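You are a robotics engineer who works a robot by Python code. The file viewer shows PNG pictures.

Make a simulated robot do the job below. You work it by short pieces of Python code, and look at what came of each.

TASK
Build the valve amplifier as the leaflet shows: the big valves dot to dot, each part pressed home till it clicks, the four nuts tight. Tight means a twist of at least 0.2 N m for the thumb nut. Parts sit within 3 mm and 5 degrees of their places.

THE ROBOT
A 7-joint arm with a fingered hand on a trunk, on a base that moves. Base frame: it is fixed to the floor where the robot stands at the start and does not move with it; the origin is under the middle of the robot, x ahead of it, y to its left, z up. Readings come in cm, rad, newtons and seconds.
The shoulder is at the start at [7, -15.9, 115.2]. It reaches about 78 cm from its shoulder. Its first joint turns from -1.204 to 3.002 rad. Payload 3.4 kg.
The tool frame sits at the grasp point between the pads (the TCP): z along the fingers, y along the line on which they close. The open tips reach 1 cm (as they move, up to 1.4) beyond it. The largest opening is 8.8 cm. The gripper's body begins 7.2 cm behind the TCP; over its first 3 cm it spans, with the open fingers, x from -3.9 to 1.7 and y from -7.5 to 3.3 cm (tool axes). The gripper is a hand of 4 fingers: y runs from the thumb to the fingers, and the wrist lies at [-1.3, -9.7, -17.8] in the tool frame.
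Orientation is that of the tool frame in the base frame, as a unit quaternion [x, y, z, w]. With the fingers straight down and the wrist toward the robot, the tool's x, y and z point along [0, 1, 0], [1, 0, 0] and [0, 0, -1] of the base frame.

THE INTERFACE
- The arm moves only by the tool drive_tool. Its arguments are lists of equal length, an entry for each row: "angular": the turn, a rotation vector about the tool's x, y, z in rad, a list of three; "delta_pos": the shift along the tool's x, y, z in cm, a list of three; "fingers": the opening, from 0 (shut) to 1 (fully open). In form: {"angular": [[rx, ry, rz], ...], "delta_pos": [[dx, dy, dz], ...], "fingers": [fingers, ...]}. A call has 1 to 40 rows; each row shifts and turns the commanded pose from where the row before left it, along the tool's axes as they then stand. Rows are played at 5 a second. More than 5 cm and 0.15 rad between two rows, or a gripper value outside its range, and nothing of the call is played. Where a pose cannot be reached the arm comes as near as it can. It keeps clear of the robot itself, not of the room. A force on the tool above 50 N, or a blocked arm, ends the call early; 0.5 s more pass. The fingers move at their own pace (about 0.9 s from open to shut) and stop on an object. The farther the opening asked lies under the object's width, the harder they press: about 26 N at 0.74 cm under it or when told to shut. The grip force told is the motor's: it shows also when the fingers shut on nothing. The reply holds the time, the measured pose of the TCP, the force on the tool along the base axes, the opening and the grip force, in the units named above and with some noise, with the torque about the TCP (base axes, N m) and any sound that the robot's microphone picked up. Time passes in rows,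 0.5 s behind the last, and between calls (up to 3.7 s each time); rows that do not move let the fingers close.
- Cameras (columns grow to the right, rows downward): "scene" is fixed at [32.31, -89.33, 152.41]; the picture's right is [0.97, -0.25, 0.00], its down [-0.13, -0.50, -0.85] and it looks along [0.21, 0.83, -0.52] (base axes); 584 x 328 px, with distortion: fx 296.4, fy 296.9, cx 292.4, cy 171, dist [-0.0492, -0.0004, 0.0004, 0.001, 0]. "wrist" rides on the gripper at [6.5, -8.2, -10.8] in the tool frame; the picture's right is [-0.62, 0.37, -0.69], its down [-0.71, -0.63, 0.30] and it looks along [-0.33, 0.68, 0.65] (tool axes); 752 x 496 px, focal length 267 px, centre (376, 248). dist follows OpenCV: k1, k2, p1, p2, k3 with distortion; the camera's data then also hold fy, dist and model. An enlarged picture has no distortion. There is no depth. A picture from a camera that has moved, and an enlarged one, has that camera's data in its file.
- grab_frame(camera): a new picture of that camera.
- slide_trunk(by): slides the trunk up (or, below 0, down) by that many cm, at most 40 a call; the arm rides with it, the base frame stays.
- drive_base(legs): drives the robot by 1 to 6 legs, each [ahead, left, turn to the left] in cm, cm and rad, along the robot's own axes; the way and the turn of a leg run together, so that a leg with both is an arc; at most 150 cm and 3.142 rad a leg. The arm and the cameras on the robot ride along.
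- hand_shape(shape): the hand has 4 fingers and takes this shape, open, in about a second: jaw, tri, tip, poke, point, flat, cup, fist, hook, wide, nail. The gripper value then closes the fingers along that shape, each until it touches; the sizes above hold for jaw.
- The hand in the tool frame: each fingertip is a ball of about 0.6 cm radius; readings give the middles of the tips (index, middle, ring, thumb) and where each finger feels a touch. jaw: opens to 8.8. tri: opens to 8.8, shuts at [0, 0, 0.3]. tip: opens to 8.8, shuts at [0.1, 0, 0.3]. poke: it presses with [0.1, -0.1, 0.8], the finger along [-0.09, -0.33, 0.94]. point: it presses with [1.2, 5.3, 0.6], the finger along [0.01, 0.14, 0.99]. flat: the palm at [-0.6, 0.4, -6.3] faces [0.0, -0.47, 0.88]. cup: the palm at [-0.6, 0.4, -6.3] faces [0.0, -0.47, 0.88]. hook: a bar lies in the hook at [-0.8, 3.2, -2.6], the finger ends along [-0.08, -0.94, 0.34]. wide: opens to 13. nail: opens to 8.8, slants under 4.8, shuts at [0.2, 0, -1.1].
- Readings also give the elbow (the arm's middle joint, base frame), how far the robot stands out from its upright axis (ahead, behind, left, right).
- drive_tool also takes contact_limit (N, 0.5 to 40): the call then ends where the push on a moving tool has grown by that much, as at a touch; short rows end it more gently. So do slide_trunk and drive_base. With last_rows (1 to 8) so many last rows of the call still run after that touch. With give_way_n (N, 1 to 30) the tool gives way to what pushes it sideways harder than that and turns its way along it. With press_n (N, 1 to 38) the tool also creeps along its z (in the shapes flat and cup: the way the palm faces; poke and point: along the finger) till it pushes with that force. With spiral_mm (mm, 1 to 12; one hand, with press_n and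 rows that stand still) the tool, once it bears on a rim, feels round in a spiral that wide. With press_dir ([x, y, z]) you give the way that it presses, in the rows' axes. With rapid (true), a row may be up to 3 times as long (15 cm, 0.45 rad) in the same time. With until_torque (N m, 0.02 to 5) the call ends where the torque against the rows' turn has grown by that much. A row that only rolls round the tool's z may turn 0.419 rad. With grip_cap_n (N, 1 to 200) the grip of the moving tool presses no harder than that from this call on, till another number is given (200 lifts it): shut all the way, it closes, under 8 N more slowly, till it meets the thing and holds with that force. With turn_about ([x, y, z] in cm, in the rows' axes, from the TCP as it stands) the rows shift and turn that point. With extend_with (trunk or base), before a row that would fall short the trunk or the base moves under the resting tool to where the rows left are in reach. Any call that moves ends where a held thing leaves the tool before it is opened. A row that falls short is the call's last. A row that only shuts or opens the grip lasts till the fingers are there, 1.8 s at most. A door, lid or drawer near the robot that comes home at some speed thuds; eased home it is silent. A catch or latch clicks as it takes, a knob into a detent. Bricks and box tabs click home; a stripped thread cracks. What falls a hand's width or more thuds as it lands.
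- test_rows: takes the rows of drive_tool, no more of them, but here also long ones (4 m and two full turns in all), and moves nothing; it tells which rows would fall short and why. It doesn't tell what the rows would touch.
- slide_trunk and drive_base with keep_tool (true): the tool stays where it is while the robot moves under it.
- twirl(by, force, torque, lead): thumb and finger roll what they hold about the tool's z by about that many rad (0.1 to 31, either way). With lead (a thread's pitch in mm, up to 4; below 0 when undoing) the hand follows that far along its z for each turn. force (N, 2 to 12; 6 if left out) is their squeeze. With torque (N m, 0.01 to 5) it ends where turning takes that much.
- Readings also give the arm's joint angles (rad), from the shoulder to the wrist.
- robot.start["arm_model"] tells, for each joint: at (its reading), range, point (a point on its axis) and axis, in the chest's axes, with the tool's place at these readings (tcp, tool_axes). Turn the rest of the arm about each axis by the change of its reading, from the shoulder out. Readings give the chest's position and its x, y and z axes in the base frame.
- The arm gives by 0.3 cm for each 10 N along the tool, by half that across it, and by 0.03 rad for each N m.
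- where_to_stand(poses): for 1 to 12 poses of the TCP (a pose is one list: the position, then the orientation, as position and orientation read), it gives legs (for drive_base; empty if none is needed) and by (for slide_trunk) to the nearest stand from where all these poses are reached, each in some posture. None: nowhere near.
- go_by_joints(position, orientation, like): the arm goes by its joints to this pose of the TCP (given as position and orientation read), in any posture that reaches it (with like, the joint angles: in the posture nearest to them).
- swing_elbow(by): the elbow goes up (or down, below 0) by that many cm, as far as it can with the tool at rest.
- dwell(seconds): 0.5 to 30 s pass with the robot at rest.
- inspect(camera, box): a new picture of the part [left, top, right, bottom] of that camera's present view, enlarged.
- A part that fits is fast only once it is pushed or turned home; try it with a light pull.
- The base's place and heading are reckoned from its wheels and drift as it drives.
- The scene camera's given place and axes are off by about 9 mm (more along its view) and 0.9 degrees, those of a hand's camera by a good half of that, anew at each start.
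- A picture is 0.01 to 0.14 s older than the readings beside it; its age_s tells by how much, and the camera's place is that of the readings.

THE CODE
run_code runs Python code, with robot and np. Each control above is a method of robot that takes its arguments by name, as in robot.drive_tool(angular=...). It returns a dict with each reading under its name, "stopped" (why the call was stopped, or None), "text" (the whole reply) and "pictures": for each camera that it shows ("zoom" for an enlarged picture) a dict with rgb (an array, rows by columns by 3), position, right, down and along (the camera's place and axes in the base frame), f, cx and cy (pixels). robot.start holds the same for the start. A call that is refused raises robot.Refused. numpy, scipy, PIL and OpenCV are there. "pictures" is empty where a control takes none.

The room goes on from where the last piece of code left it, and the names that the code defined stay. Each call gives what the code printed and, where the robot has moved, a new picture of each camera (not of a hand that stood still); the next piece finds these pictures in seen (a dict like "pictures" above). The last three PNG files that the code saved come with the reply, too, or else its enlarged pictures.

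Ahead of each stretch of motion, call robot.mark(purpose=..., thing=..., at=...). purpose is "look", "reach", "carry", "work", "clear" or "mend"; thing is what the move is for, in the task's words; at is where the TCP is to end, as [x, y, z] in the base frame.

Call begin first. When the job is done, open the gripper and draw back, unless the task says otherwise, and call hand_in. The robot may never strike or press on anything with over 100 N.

Request:
begin()

```text
The code runs in /workdir/runs/start0.
clock: 0.0
position: [34.46, -50.62, 100.9]
orientation: [0.707, 0.707, 0.001, 0.0]
contact_force: [0.0, -0.2, 0.6]
wrist_torque: [-0.01, 0.01, 0.03]
width: 8.75
grasp_force: 0.2
shape: jaw
fingertips: [[0.51, 4.93, 0.15], [-0.86, 5.04, 0.3], [-2.23, 4.96, 0.05], [-0.01, -5.03, 0.05]]
joint angles: [2.899, 0.51, -1.037, 1.796, 0.918, -0.696, -1.813]
elbow: [14.03, -31.58, 137.49]
trunk travel left (down, up): [-77.5, 6.5]
robot x, y, heading: [0.01, -0.29, 0.001]
stands out: [40.8, 22.5, 22.2, 56.8]
chest position: [0.01, -0.23, 115.26]
chest axes: [[1.0, 0.0, 0.0], [0.0, 1.0, 0.0018], [0.0, -0.0018, 1.0]]
at 0 s; pictures: scene, wrist
```

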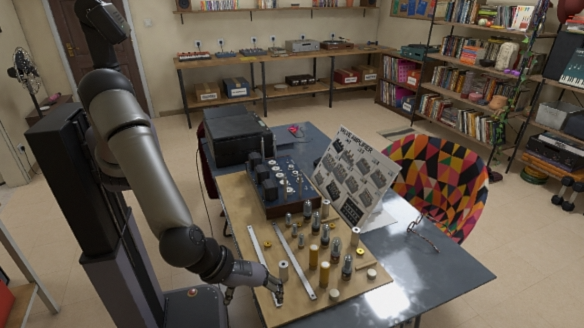

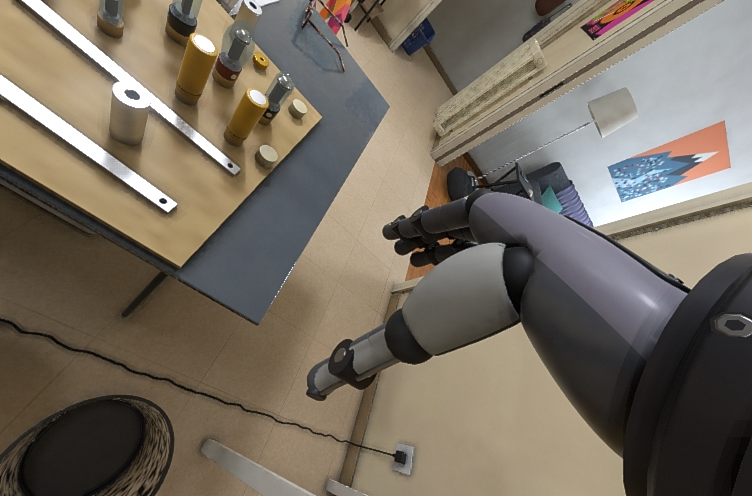

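```python
from PIL import Image
import json
print(robot.start.keys())
print(robot.start['arm_model'])
def zoom(cam, box, name):
    r = robot.inspect(camera=cam, box=box)
    p = r['pictures']['zoom']
    Image.fromarray(p['rgb']).save(name)
    return p
z1=zoom('scene',[305,120,405,235],'leaf.png')
print(z1['rgb'].shape,{k:v for k,v in z1.items() if k!='rgb'})
z2=zoom('scene',[235,145,335,225],'chassis.png')
z3=zoom('scene',[230,190,400,325],'parts.png')
```

```text
dict_keys(['stopped', 'text', 'clock', 'position', 'orientation', 'contact_force', 'wrist_torque', 'width', 'grasp_force', 'shape', 'fingertips', 'joint angles', 'elbow', 'trunk travel left (down, up)', 'robot x, y, heading', 'stands out', 'chest position', 'chest axes', 'pictures', 'arm_model'])
{'at': [2.89952, 0.50929, -1.03603, 1.79507, 0.91787, -0.69708, -1.81322], 'range': [[-1.15192, 2.96706], [-0.40143, 2.56563], [-2.56563, 2.56563], [0.03491, 2.51327], [-2.86234, 2.86234], [-2.00713, 2.00713], [-3.00197, 3.00197]], 'point': [[7.0, -9.01, 0.04], [7.0, -15.68, 0.06], [8.75, -19.75, 7.18], [13.98, -31.42, 22.28], [17.97, -39.1, 17.73], [24.68, -51.53, 3.74], [27.99, -51.54, -0.65]], 'axis': [[0.0, -1.0, 0.0018], [0.9708, -0.0004, -0.2398], [0.2093, -0.486, 0.8485], [0.8949, 0.445, 0.0341], [0.3377, -0.6252, -0.7036], [-0.7754, 0.2389, -0.5845], [0.6015, -0.0024, -0.7989]], 'slides': [False, False, False, False, False, False, False], 'tcp': [34.36, -50.32, -14.05], 'tool_axes': [[0.0005, 1.0, -0.0026], [1.0, -0.0005, -0.0004], [-0.0004, -0.0026, -1.0]]}
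(327, 584, 3) {'position': array([ 32.31, -89.33, 152.41]), 'right': array([ 0.9681, -0.2505,  0.    ]), 'down': array([-0.13  , -0.5023, -0.8549]), 'along': array([ 0.2142,  0.8276, -0.5189]), 'f': 837.4, 'cx': 113.7, 'cy': 145.1, 'age_s': 0.089}
at 0 s; pictures: leaf.png, chassis.png, parts.png
```

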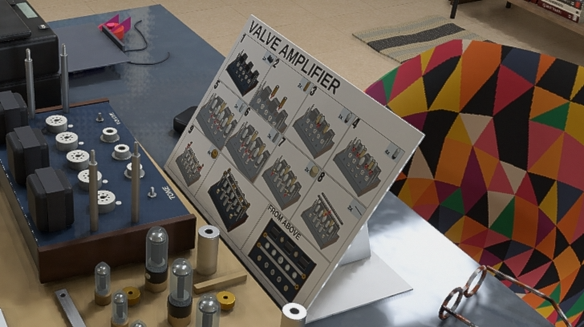

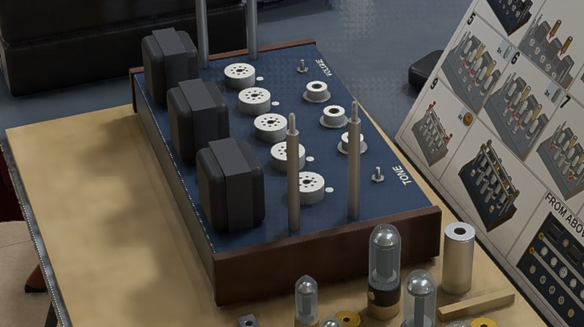

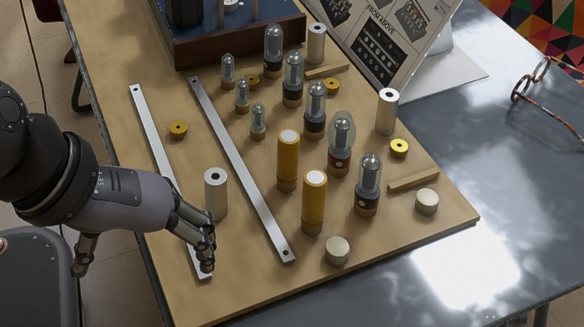

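```python
import cv2
def zget(cam, box):
    r = robot.inspect(camera=cam, box=[float(b) for b in box])
    return r['pictures']['zoom']
def mosaic(cam, box, scale=6, n=1):
    # returns undistorted mosaic at given scale with camera data
    W,H = (584,328) if cam=='scene' else (752,496)
    f0 = 296.4 if cam=='scene' else 267.
    w,h = W/6., H/6.
    l,t,r,b = box
    nx = max(1,int(np.ceil((r-l-w)/(w*0.8)))+1); ny = max(1,int(np.ceil((b-t-h)/(h*0.8)))+1)
    xs = np.linspace(l, max(l,r-w), nx); ys = np.linspace(t, max(t,b-h), ny)
    tiles=[]
    for y in ys:
        for x in xs:
            for k in range(n):
                tiles.append(zget(cam,[x,y,x+w,y+h]))
    F = f0*scale
    lo=[];hi=[]
    for p in tiles:
        hh,ww=p['rgb'].shape[:2]
        lo.append([(-p['cx'])/p['f']*F,(-p['cy'])/p['f']*F]); hi.append([(ww-p['cx'])/p['f']*F,(hh-p['cy'])/p['f']*F])
    lo=np.min(lo,0);hi=np.max(hi,0)
    OW,OH=(hi-lo).astype(int)
    acc=np.zeros((OH,OW,3));wt=np.zeros((OH,OW))
    cx,cy=-lo
    for p in tiles:
        s=F/p['f']
        M=np.array([[s,0,cx-s*p['cx']],[0,s,cy-s*p['cy']]])
        im=cv2.warpAffine(p['rgb'].astype(np.float32),M,(OW,OH),flags=cv2.INTER_CUBIC)
        m=np.zeros(p['rgb'].shape[:2],np.float32); m[3:-3,3:-3]=1
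        m=cv2.warpAffine(m,M,(OW,OH))
        acc+=im*m[...,None];wt+=m
    out=dict(tiles[0]); out['rgb']=np.clip(acc/np.maximum(wt,1e-6)[...,None],0,255).astype(np.uint8)
    out['f']=F;out['cx']=cx;out['cy']=cy
    return out
def save(p,name):
    Image.fromarray(p['rgb'] if isinstance(p,dict) else p).save(name)
leaf=mosaic('scene',[305,120,405,235],scale=9,n=2)
print(leaf['rgb'].shape, leaf['cx'],leaf['cy'])
save(leaf,'leaf.png')
```

```text
(1042, 908, 3) -113.67269632319562 462.41023604176115
at 0 s; pictures: leaf.png
```

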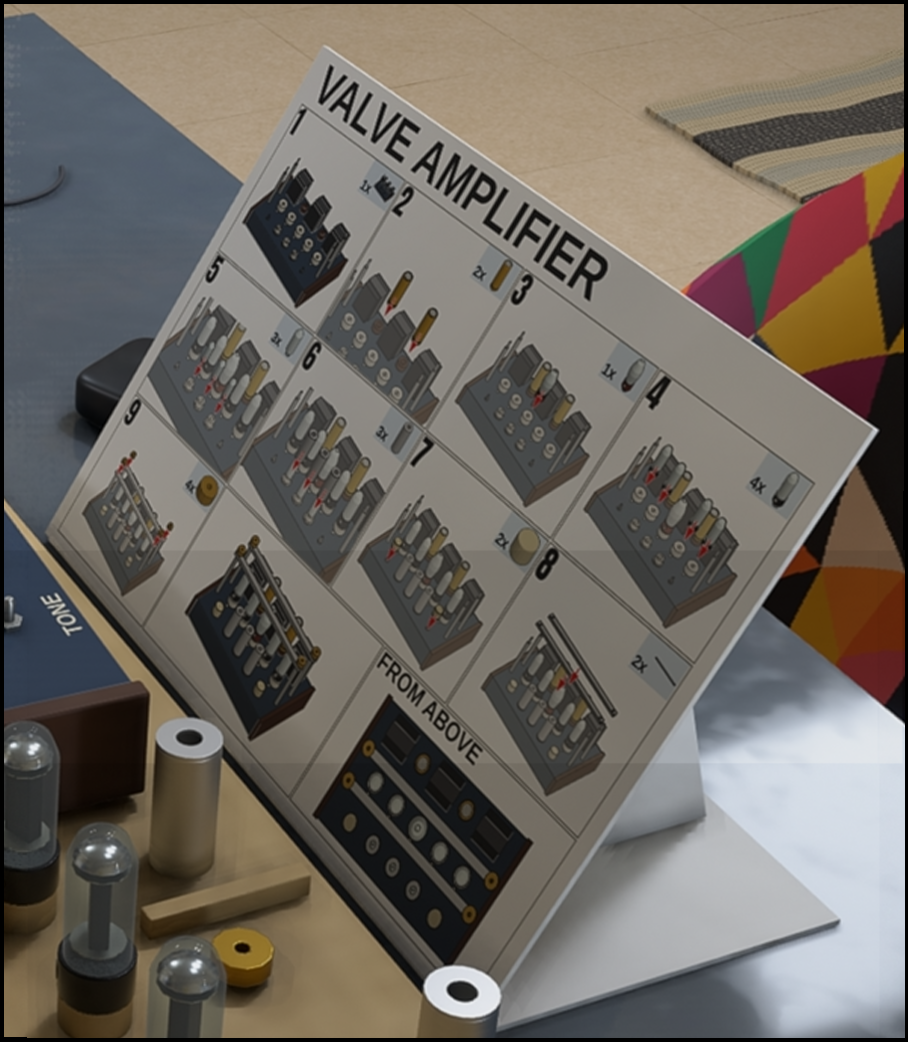

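```python
src=np.float32([[325,46],[877,430],[492,1030],[45,540]])
dst=np.float32([[0,0],[1800,0],[1800,1400],[0,1400]])
Hm=cv2.getPerspectiveTransform(src,dst)
w=cv2.warpPerspective(leaf['rgb'],Hm,(1800,1400),flags=cv2.INTER_CUBIC)
w=np.clip(w.astype(float)*1.6,0,255).astype(np.uint8)
save(w,'leafw.png')
ch=mosaic('scene',[235,145,335,225],scale=12,n=2); save(ch,'chassis.png')
pa=mosaic('scene',[235,192,395,325],scale=9,n=1); save(pa,'parts.png')
for p in (ch,pa): print(p['rgb'].shape,p['f'],p['cx'],p['cy'])
```

```text
(961, 1206, 3) 3556.7999999999997 692.9353616467794 312.4474002145316
(1220, 1485, 3) 2667.6 534.5144454799627 -188.59677712210618
at 0 s; pictures: leafw.png, chassis.png, parts.png
```

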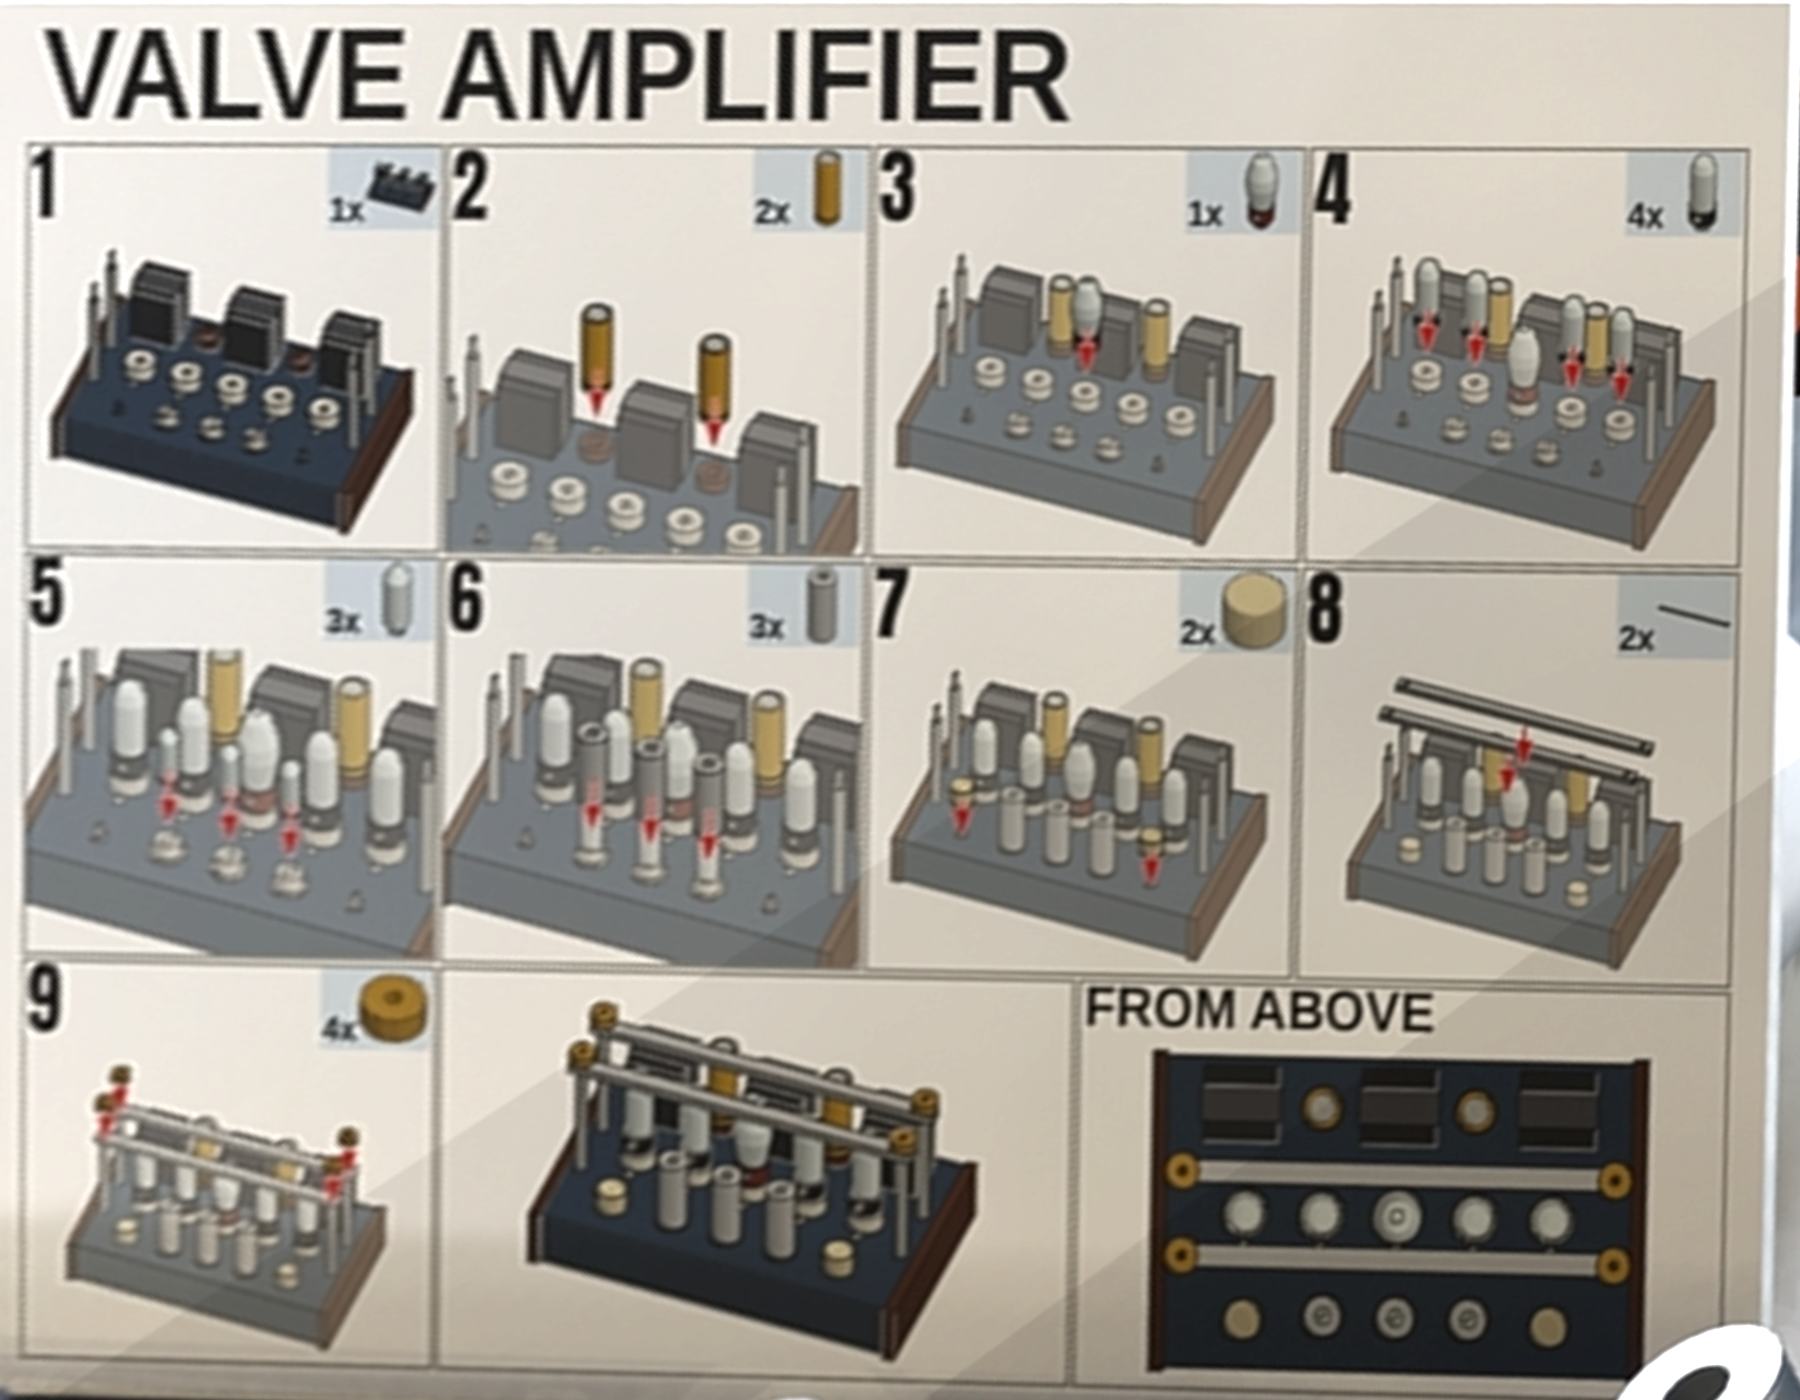

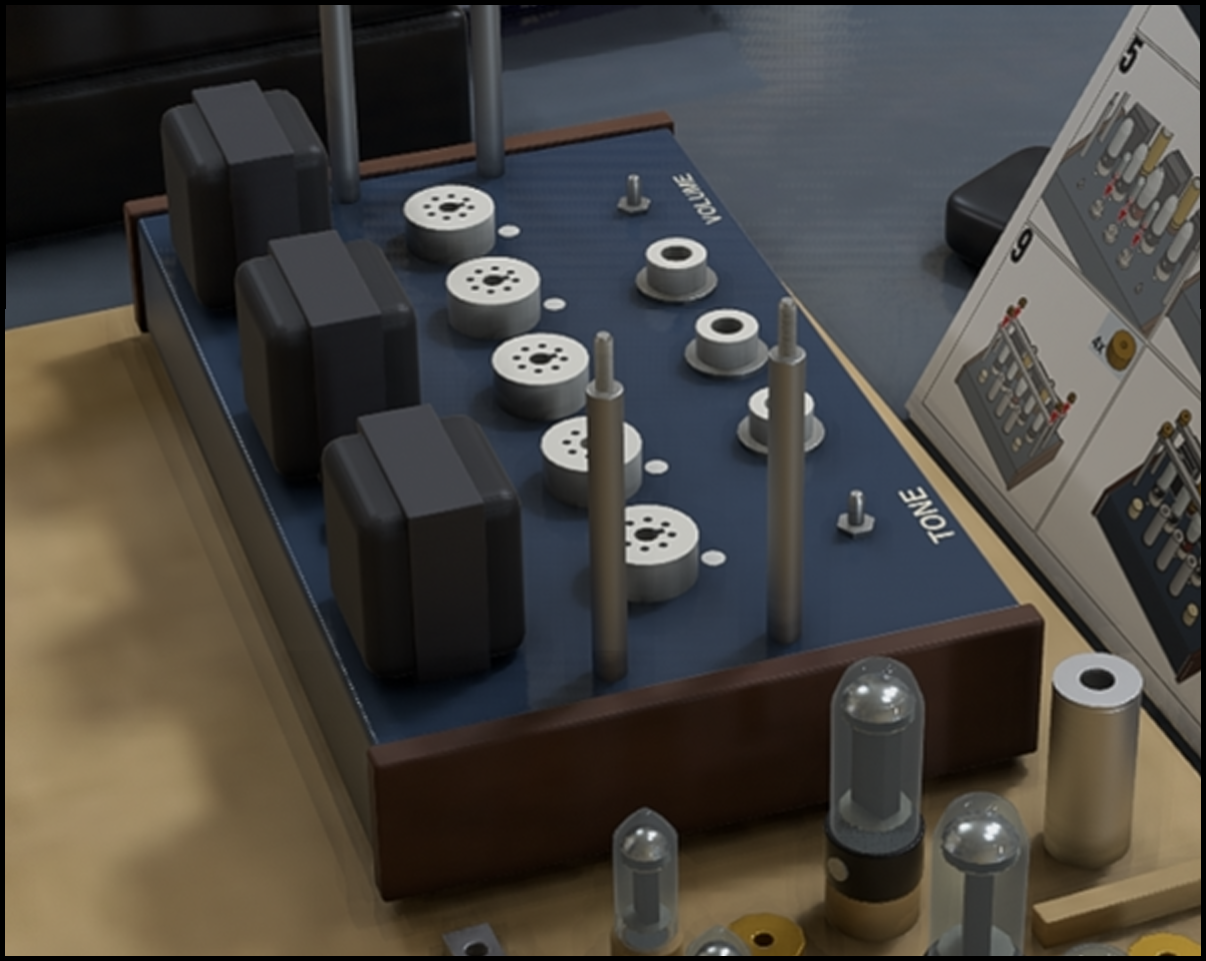

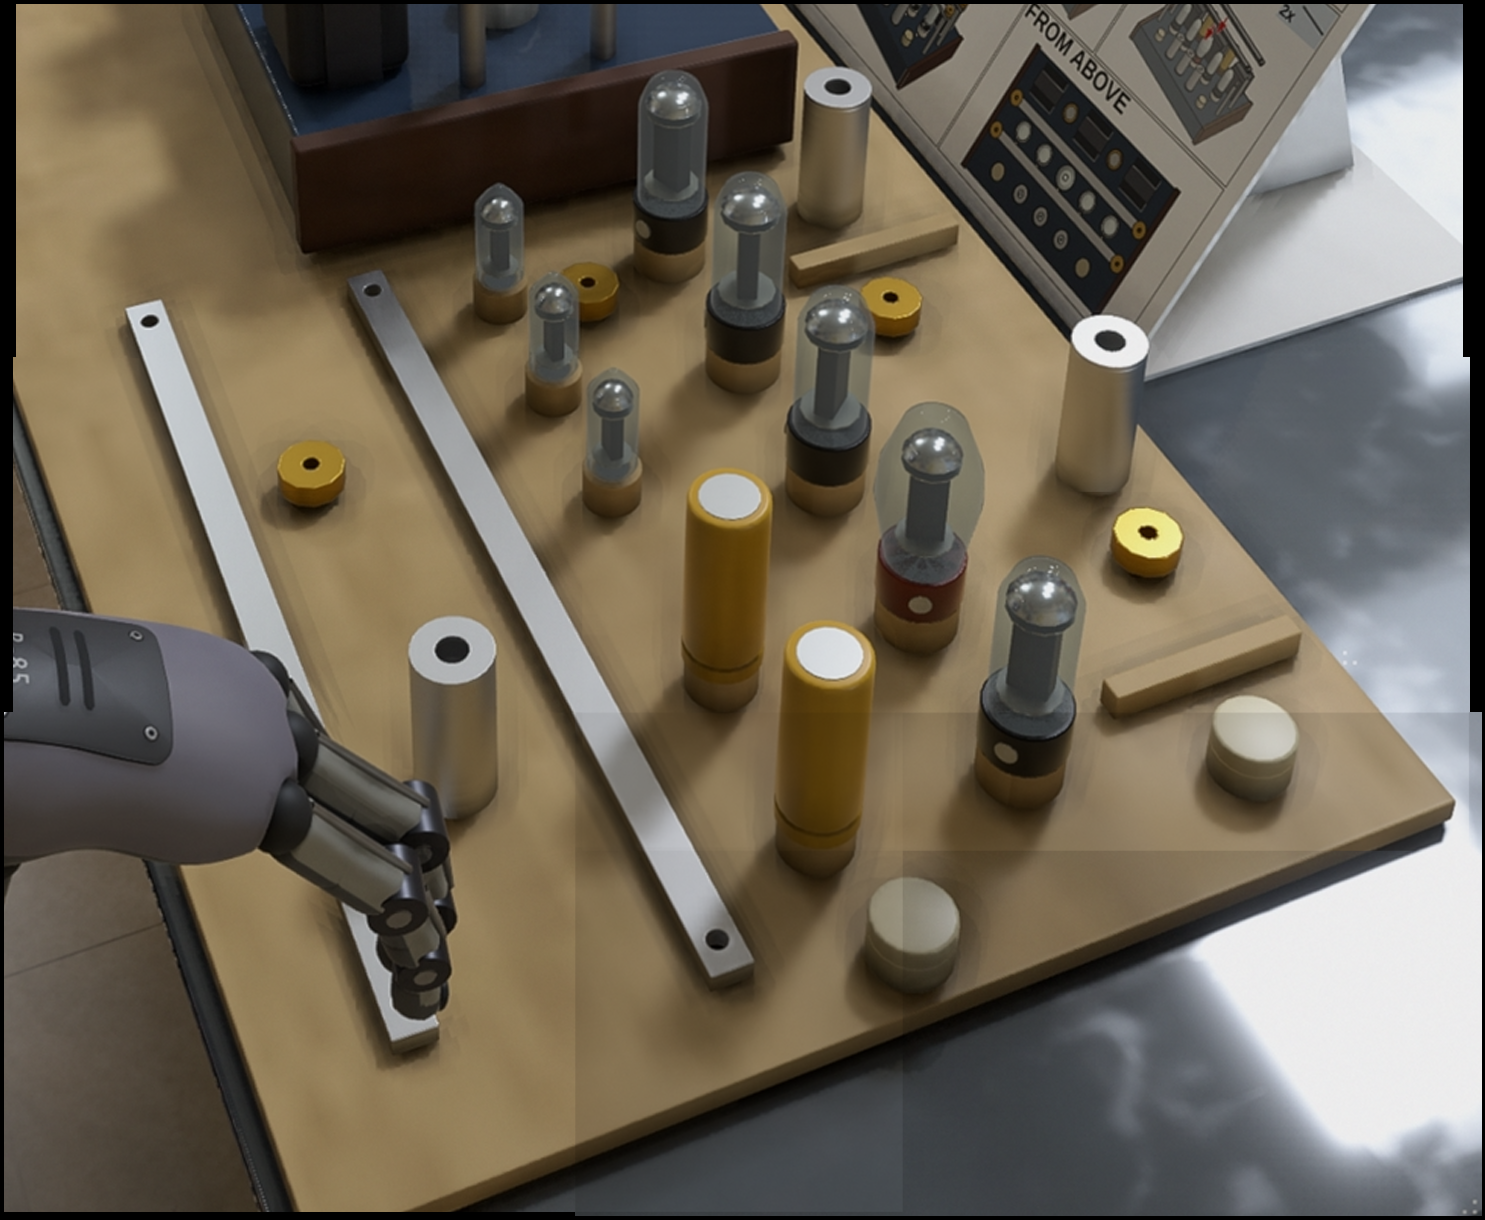

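```python
w0=mosaic('wrist',[0,0,340,230],scale=5,n=1); save(w0,'w0.png')
print({k:v for k,v in w0.items() if k!='rgb'})
print({k:v for k,v in robot.start['pictures']['wrist'].items() if k!='rgb'})
print({k:v for k,v in robot.start['pictures']['scene'].items() if k!='rgb'})
full=mosaic('scene',[195,120,420,328],scale=6,n=1); save(full,'full.png')
print({k:v for k,v in full.items() if k!='rgb'})
```

```text
{'position': array([ 26.18, -44.07, 111.74]), 'right': array([ 0.3697, -0.6204,  0.6917]), 'down': array([-0.6296, -0.7147, -0.3045]), 'along': array([ 0.6833, -0.323 , -0.6549]), 'f': 1335.0, 'cx': np.float64(1878.663650546022), 'cy': np.float64(1239.1132605304213), 'age_s': 0.087}
{'position': array([ 26.18, -44.07, 111.74]), 'right': array([ 0.3697, -0.6204,  0.6917]), 'down': array([-0.6296, -0.7147, -0.3045]), 'along': array([ 0.6833, -0.323 , -0.6549]), 'f': 267.2, 'cx': 376.0, 'cy': 248.0, 'age_s': 0.087}
{'position': array([ 32.31, -89.33, 152.41]), 'right': array([ 0.9681, -0.2505,  0.    ]), 'down': array([-0.13  , -0.5023, -0.8549]), 'along': array([ 0.2142,  0.8276, -0.5189]), 'f': 296.4, 'cx': 292.4, 'cy': 171.0, 'fy': 296.9, 'dist': array([-0.0492, -0.0004,  0.0004,  0.001 ,  0.    ]), 'model': 'radial', 'age_s': 0.089}
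{'position': array([ 32.31, -89.33, 152.41]), 'right': array([ 0.9681, -0.2505,  0.    ]), 'down': array([-0.13  , -0.5023, -0.8549]), 'along': array([ 0.2142,  0.8276, -0.5189]), 'f': 1778.3999999999999, 'cx': np.float64(605.2163077467695), 'cy': np.float64(309.0756107283184), 'age_s': 0.089}
at 0 s; pictures: w0.png, full.png
```

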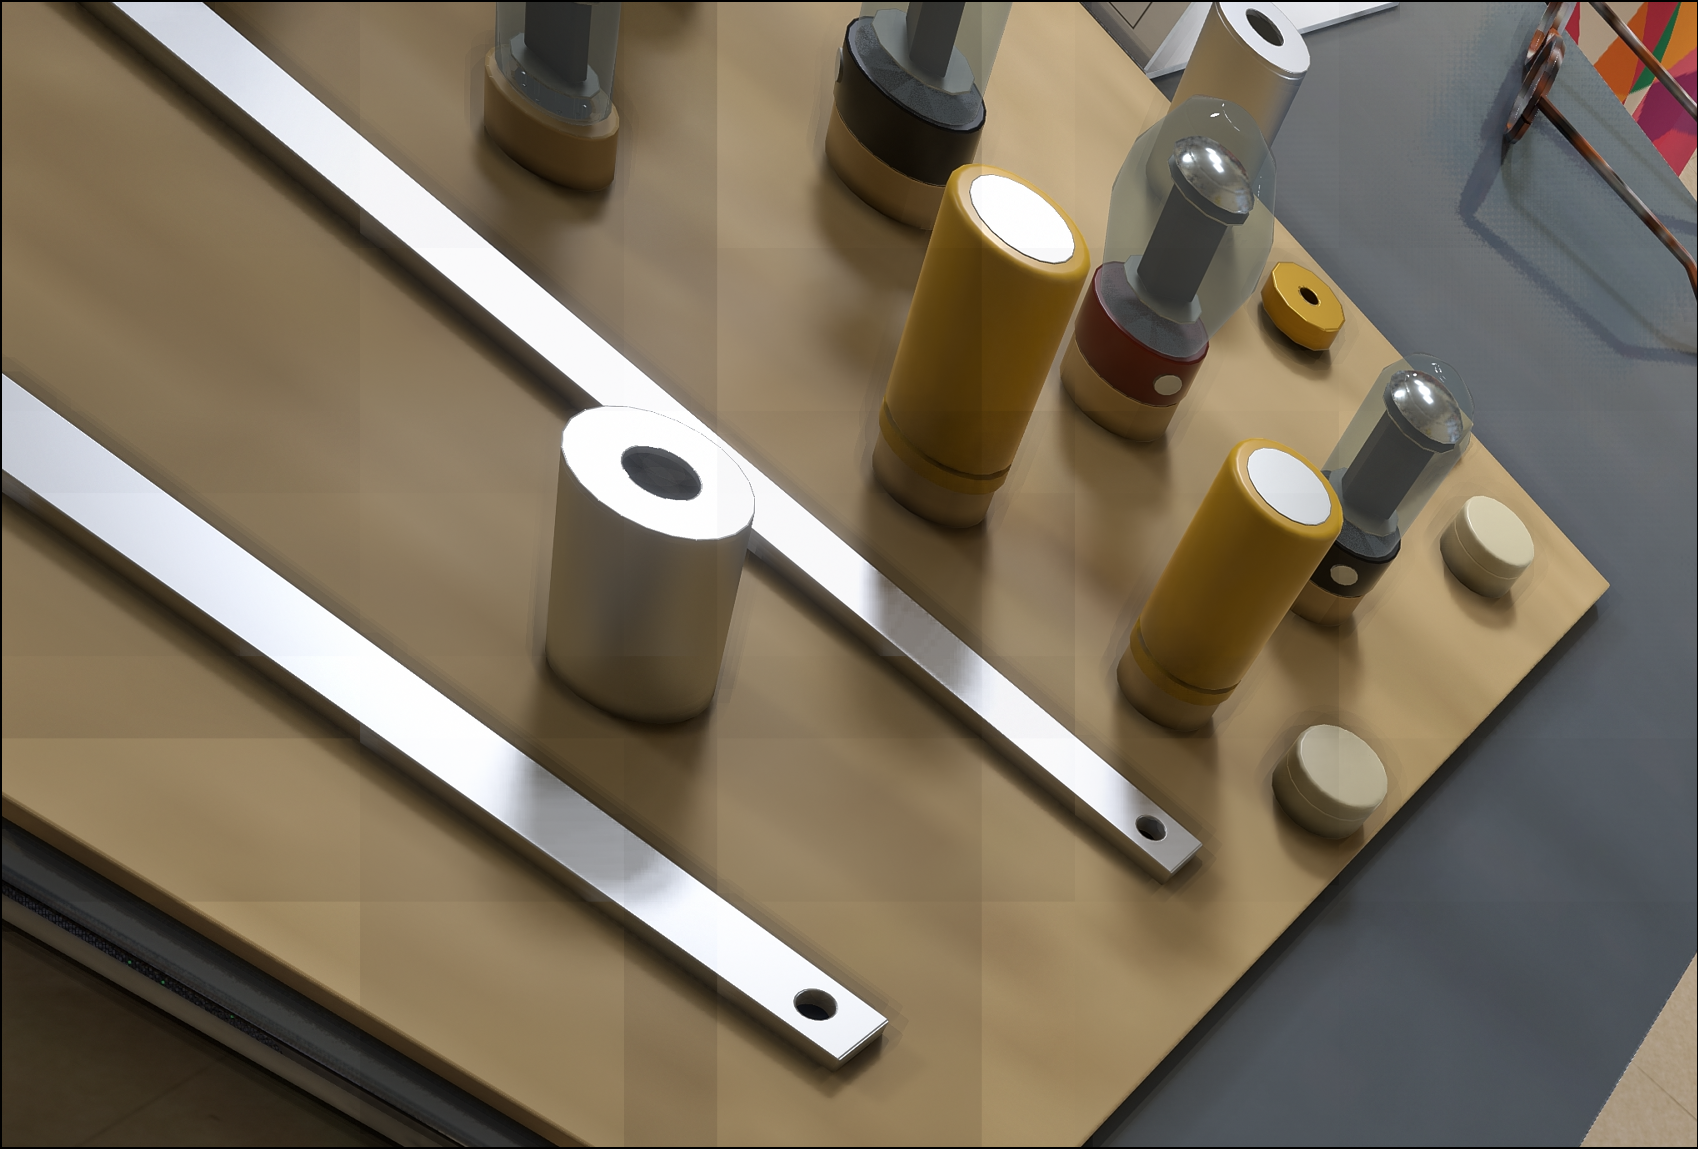

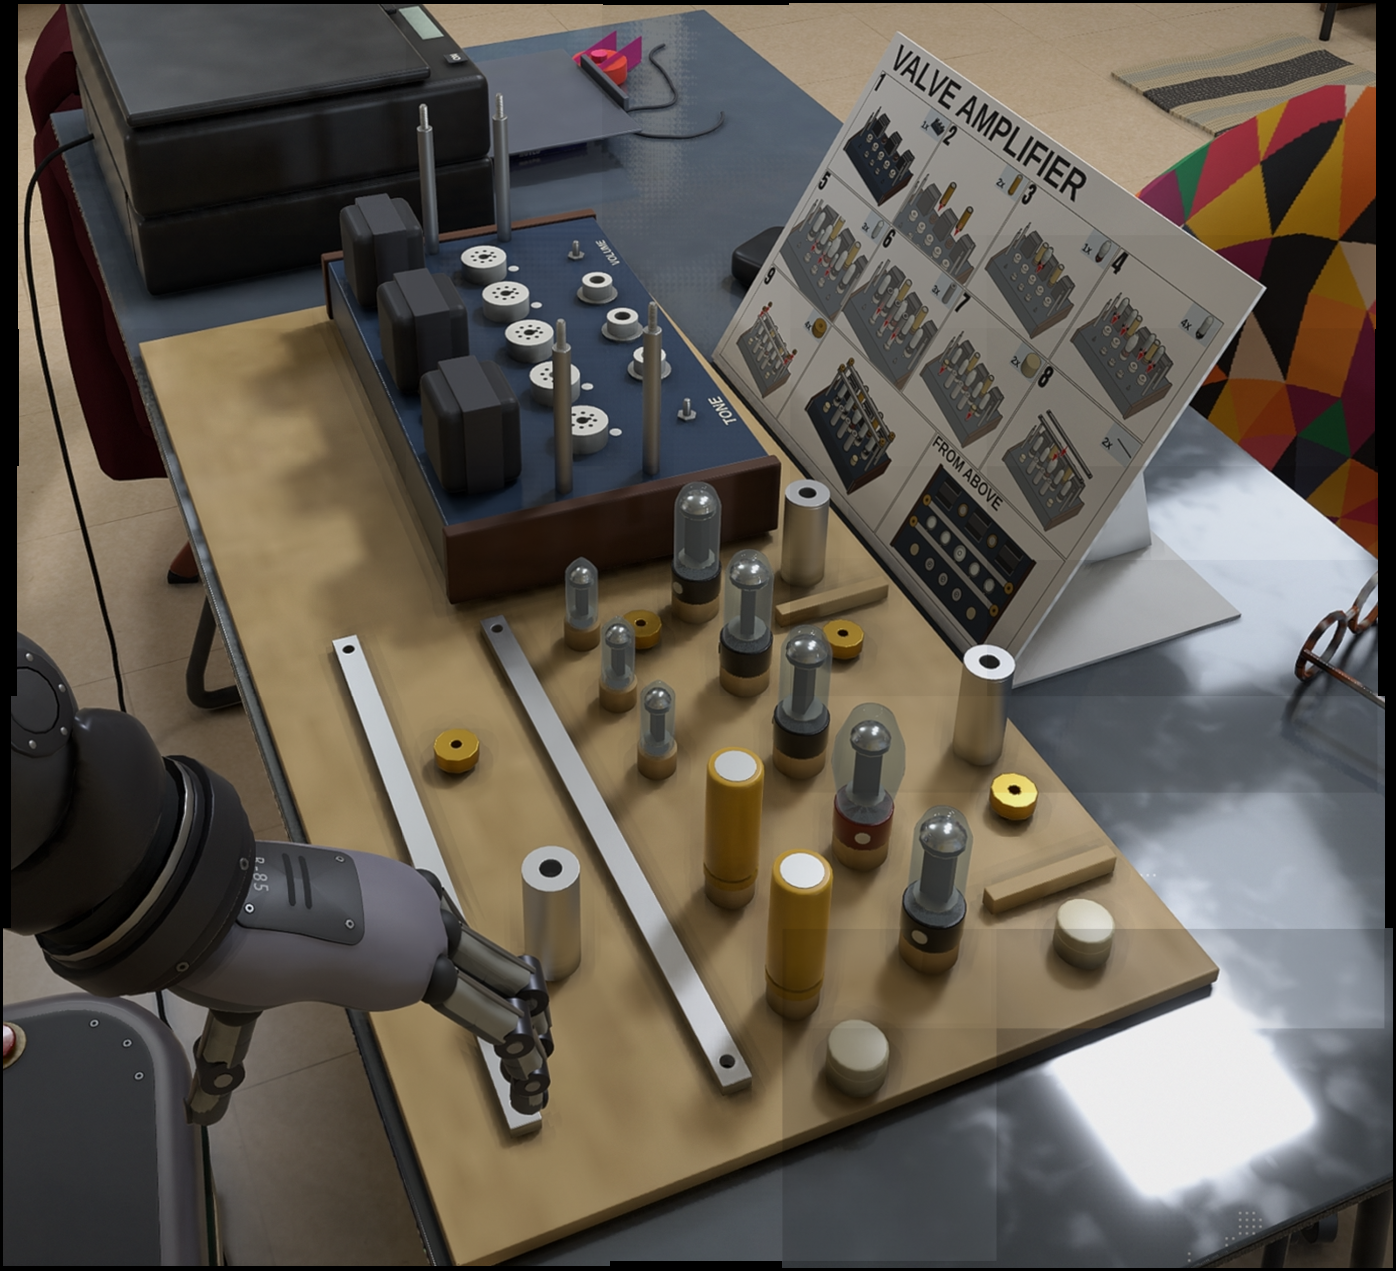

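```python
from scipy.spatial.transform import Rotation as Rot
from scipy.optimize import least_squares
np.set_printoptions(precision=2,suppress=True,linewidth=160)
def camR(p): return np.array([p['right'],p['down'],p['along']]).T
def ray(p,uv):
    d=camR(p)@np.array([(uv[0]-p['cx'])/p['f'],(uv[1]-p['cy'])/p['f'],1.]); return np.array(p['position'],float),d/np.linalg.norm(d)
def tri(rs):
    A=np.zeros((3,3));b=np.zeros(3)
    for o,d in rs:
        P=np.eye(3)-np.outer(d,d);A+=P;b+=P@o
    x=np.linalg.solve(A,b)
    return x,[np.linalg.norm(np.cross(x-o,d)) for o,d in rs]
def onz(p,uv,z):
    o,d=ray(p,uv); return o+d*(z-o[2])/d[2]
pairs={'barAc1':((888,1021),(438,1028)),'barAc2':((838,1060),(392,1043)),'barB_n':((1151,828),(717,939)),'can1':((661,473),(452,649)),
'cap1':((1022,218),(729,497)),'cap2':((1289,485),(830,654)),'rdot':((1168,385),(919,604)),'v4dot':((1344,574),(1005,753)),
'nut4':((1309,296),(1148,532)),'can2':((1265,26),(1109,340)),'bcorner':((1609,585),(1454,801)),'knob1':((1342,765),(913,915)),'knob2':((1499,532),(1255,729))}
for k,(a,b) in pairs.items():
    print(k,*tri([ray(w0,a),ray(pa,b)]))
```

```text
barAc1 [ 43.3  -35.68  72.99] [np.float64(0.6613888507404928), np.float64(0.6613888507405097)]
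barAc2 [ 41.74 -35.82  72.91] [np.float64(0.6405150844158064), np.float64(0.6405150844158023)]
barB_n [ 53.02 -35.02  73.52] [np.float64(0.7121725377543919), np.float64(0.7121725377543849)]
can1 [ 45.87 -26.1   79.92] [np.float64(0.7007155427899338), np.float64(0.700715542789951)]
cap1 [ 56.28 -24.33  82.96] [np.float64(0.7789730872675934), np.float64(0.7789730872675965)]
cap2 [ 57.48 -31.81  82.81] [np.float64(0.782046924023823), np.float64(0.7820469240238251)]
rdot [ 63.95 -24.75  75.84] [np.float64(0.7667123732788328), np.float64(0.7667123732788494)]
v4dot [ 64.5  -31.79  75.74] [np.float64(0.794911995206341), np.float64(0.7949119952063446)]
nut4 [ 74.6  -22.27  74.37] [np.float64(0.8188863742794071), np.float64(0.818886374279397)]
can2 [ 74.34 -17.47  80.22] [np.float64(0.8276460979339042), np.float64(0.8276460979339075)]
bcorner [ 80.53 -35.54  72.74] [np.float64(0.8265766111709513), np.float64(0.826576611170972)]
knob1 [ 59.32 -36.59  74.82] [np.float64(0.7659529278921245), np.float64(0.7659529278921412)]
knob2 [ 73.98 -32.37  74.82] [np.float64(0.7949732950340306), np.float64(0.7949732950340581)]
at 0 s; pictures: none, as the robot has not moved
```

```python
def proj(p,X):
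    c=camR(p).T@(np.array(X,float)-p['position']); return np.array([c[0]/c[2]*p['f']+p['cx'],c[1]/c[2]*p['f']+p['cy']])
def height_over(p,uvtop,base):
    # z of point on vertical through base closest to ray
    o,d=ray(p,uvtop)
    A=np.array([d,[0,0,-1.]]).T
    s=np.linalg.lstsq(A,np.array(base)-o,rcond=None)[0]
    return base[2]+s[1]
zb=72.6
for k,uv in {'board_FL':(141,343),'board_NR':(1217,968),'board_NL':(458,1265),'ch_NLb':(452,602),'ch_NRb':(778,527),'ch_FLb':(331,320)}.items():
    print(k,onz(full,uv,zb))
b=onz(ch,(388,900),zb); print('cheek top',height_over(ch,(378,760),b))
zd=77.4
for k,uv in {'postNL':(610,672),'postNR':(784,635),'postFL':(345,196),'postFR':(489,170),'dot5':(713,558),'dot4':(656,466),'dot2':(554,303),'dot1':(509,231),'tone':(856,526),'vol':(633,207),'s1':(676,283),'s2':(726,357),'s3':(781,433)}.items():
    print(k,onz(ch,uv,zd))
b=onz(ch,(610,672),zd); print('post',height_over(ch,(605,388),b),height_over(ch,(603,335),b))
for k,uv in {'S1':(450,207),'S2':(493,279),'S3':(540,358),'S4':(591,443),'S5':(647,534)}.items():
    print(k,onz(ch,uv,zd+1.4))
for k,uv in {'barA_f':(149,321),'barB_f':(372,289),'barB_n':(717,939)}.items(): print(k,onz(pa,uv,zb+0.6))
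for k,uv in {'n1':(311,463),'n2':(588,282),'n3':(890,297),'n4':(1148,532)}.items(): print(k,onz(pa,uv,zb+1.5))
for k,uv in {'c1':(452,649),'c2':(1109,340),'c3':(838,86)}.items(): print(k,onz(pa,uv,zb+7.4))
for k,uv in {'v1':(668,255),'v2':(743,363),'v3':(825,483),'r':(915,618),'v4':(1018,772),'s1':(500,302),'s2':(553,394),'s3':(611,494),'cap1':(720,682),'cap2':(815,843)}.items(): print(k,onz(pa,uv,zb))
print('leaf',onz(full,(1013,688),zb-1),onz(full,(713,358),zb-1))
```

```text
board_FL [26.2 42.4 72.6]
board_NR [ 79.97 -36.29  72.6 ]
board_NL [ 37.55 -42.15  72.6 ]
ch_NLb [45.54  3.39 72.6 ]
ch_NRb [69.72  5.59 72.6 ]
ch_FLb [42.07 42.1  72.6 ]
cheek top 78.63293231173597
postNL [54.43  7.66 77.4 ]
postNR [60.88  8.22 77.4 ]
postFL [51.22 43.38 77.4 ]
postFR [57.68 44.09 77.4 ]
dot5 [59.66 13.4  77.4 ]
dot4 [59.1  19.78 77.4 ]
dot2 [57.97 32.44 77.4 ]
dot1 [57.41 38.67 77.4 ]
tone [65.3  14.06 77.4 ]
vol [62.97 39.35 77.4 ]
s1 [63.18 32.74 77.4 ]
s2 [63.69 26.66 77.4 ]
s3 [64.31 20.8  77.4 ]
post 89.1265459025176 91.18924655927017
S1 [54.97 38.87 78.8 ]
S2 [55.51 32.63 78.8 ]
S3 [56.05 26.25 78.8 ]
S4 [56.61 19.87 78.8 ]
S5 [57.22 13.54 78.8 ]
barA_f [38.05 -0.18 73.2 ]
barB_f [47.86 -0.57 73.2 ]
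barB_n [ 52.6  -35.51  73.2 ]
n1 [ 43.21 -11.22  74.1 ]
n2 [56.94 -3.51 74.1 ]
n3 [69.41 -7.74 74.1 ]
n4 [ 74.26 -23.09  74.1 ]
c1 [ 45.5  -27.01  80.  ]
c2 [ 74.07 -18.41  80.  ]
c3 [69.41 -0.16 80.  ]
v1 [61.41 -1.01 72.6 ]
v2 [62.48 -8.55 72.6 ]
v3 [ 63.5  -16.07  72.6 ]
r [ 64.44 -23.63  72.6 ]
v4 [ 65.41 -31.28  72.6 ]
s1 [53.29 -2.16 72.6 ]
s2 [54.09 -8.33 72.6 ]
s3 [ 54.89 -14.47  72.6 ]
cap1 [ 56.22 -24.69  72.6 ]
cap2 [ 57.27 -32.3   72.6 ]
leaf [ 79.4  -12.89  71.6 ] [72.43 29.65 71.6 ]
at 0 s; pictures: none, as the robot has not moved
```

```python
rb=mosaic('scene',[0,0,300,328],scale=4,n=1); save(rb,'rb.png')
print({k:v for k,v in rb.items() if k!='rgb'})
wf=mosaic('wrist',[0,0,752,496],scale=2,n=1); save(wf,'wf.png')
print({k:v for k,v in wf.items() if k!='rgb'})
```

```text
{'position': array([ 32.31, -89.33, 152.41]), 'right': array([ 0.97, -0.25,  0.  ]), 'down': array([-0.13, -0.5 , -0.85]), 'along': array([ 0.21,  0.83, -0.52]), 'f': 1185.6, 'cx': np.float64(1274.0572818814624), 'cy': np.float64(742.7527201459754), 'age_s': 0.089}
{'position': array([ 26.18, -44.07, 111.74]), 'right': array([ 0.37, -0.62,  0.69]), 'down': array([-0.63, -0.71, -0.3 ]), 'along': array([ 0.68, -0.32, -0.65]), 'f': 534.0, 'cx': np.float64(751.4654602184088), 'cy': np.float64(495.6453042121685), 'age_s': 0.087}
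at 0 s; pictures: rb.png, wf.png
```

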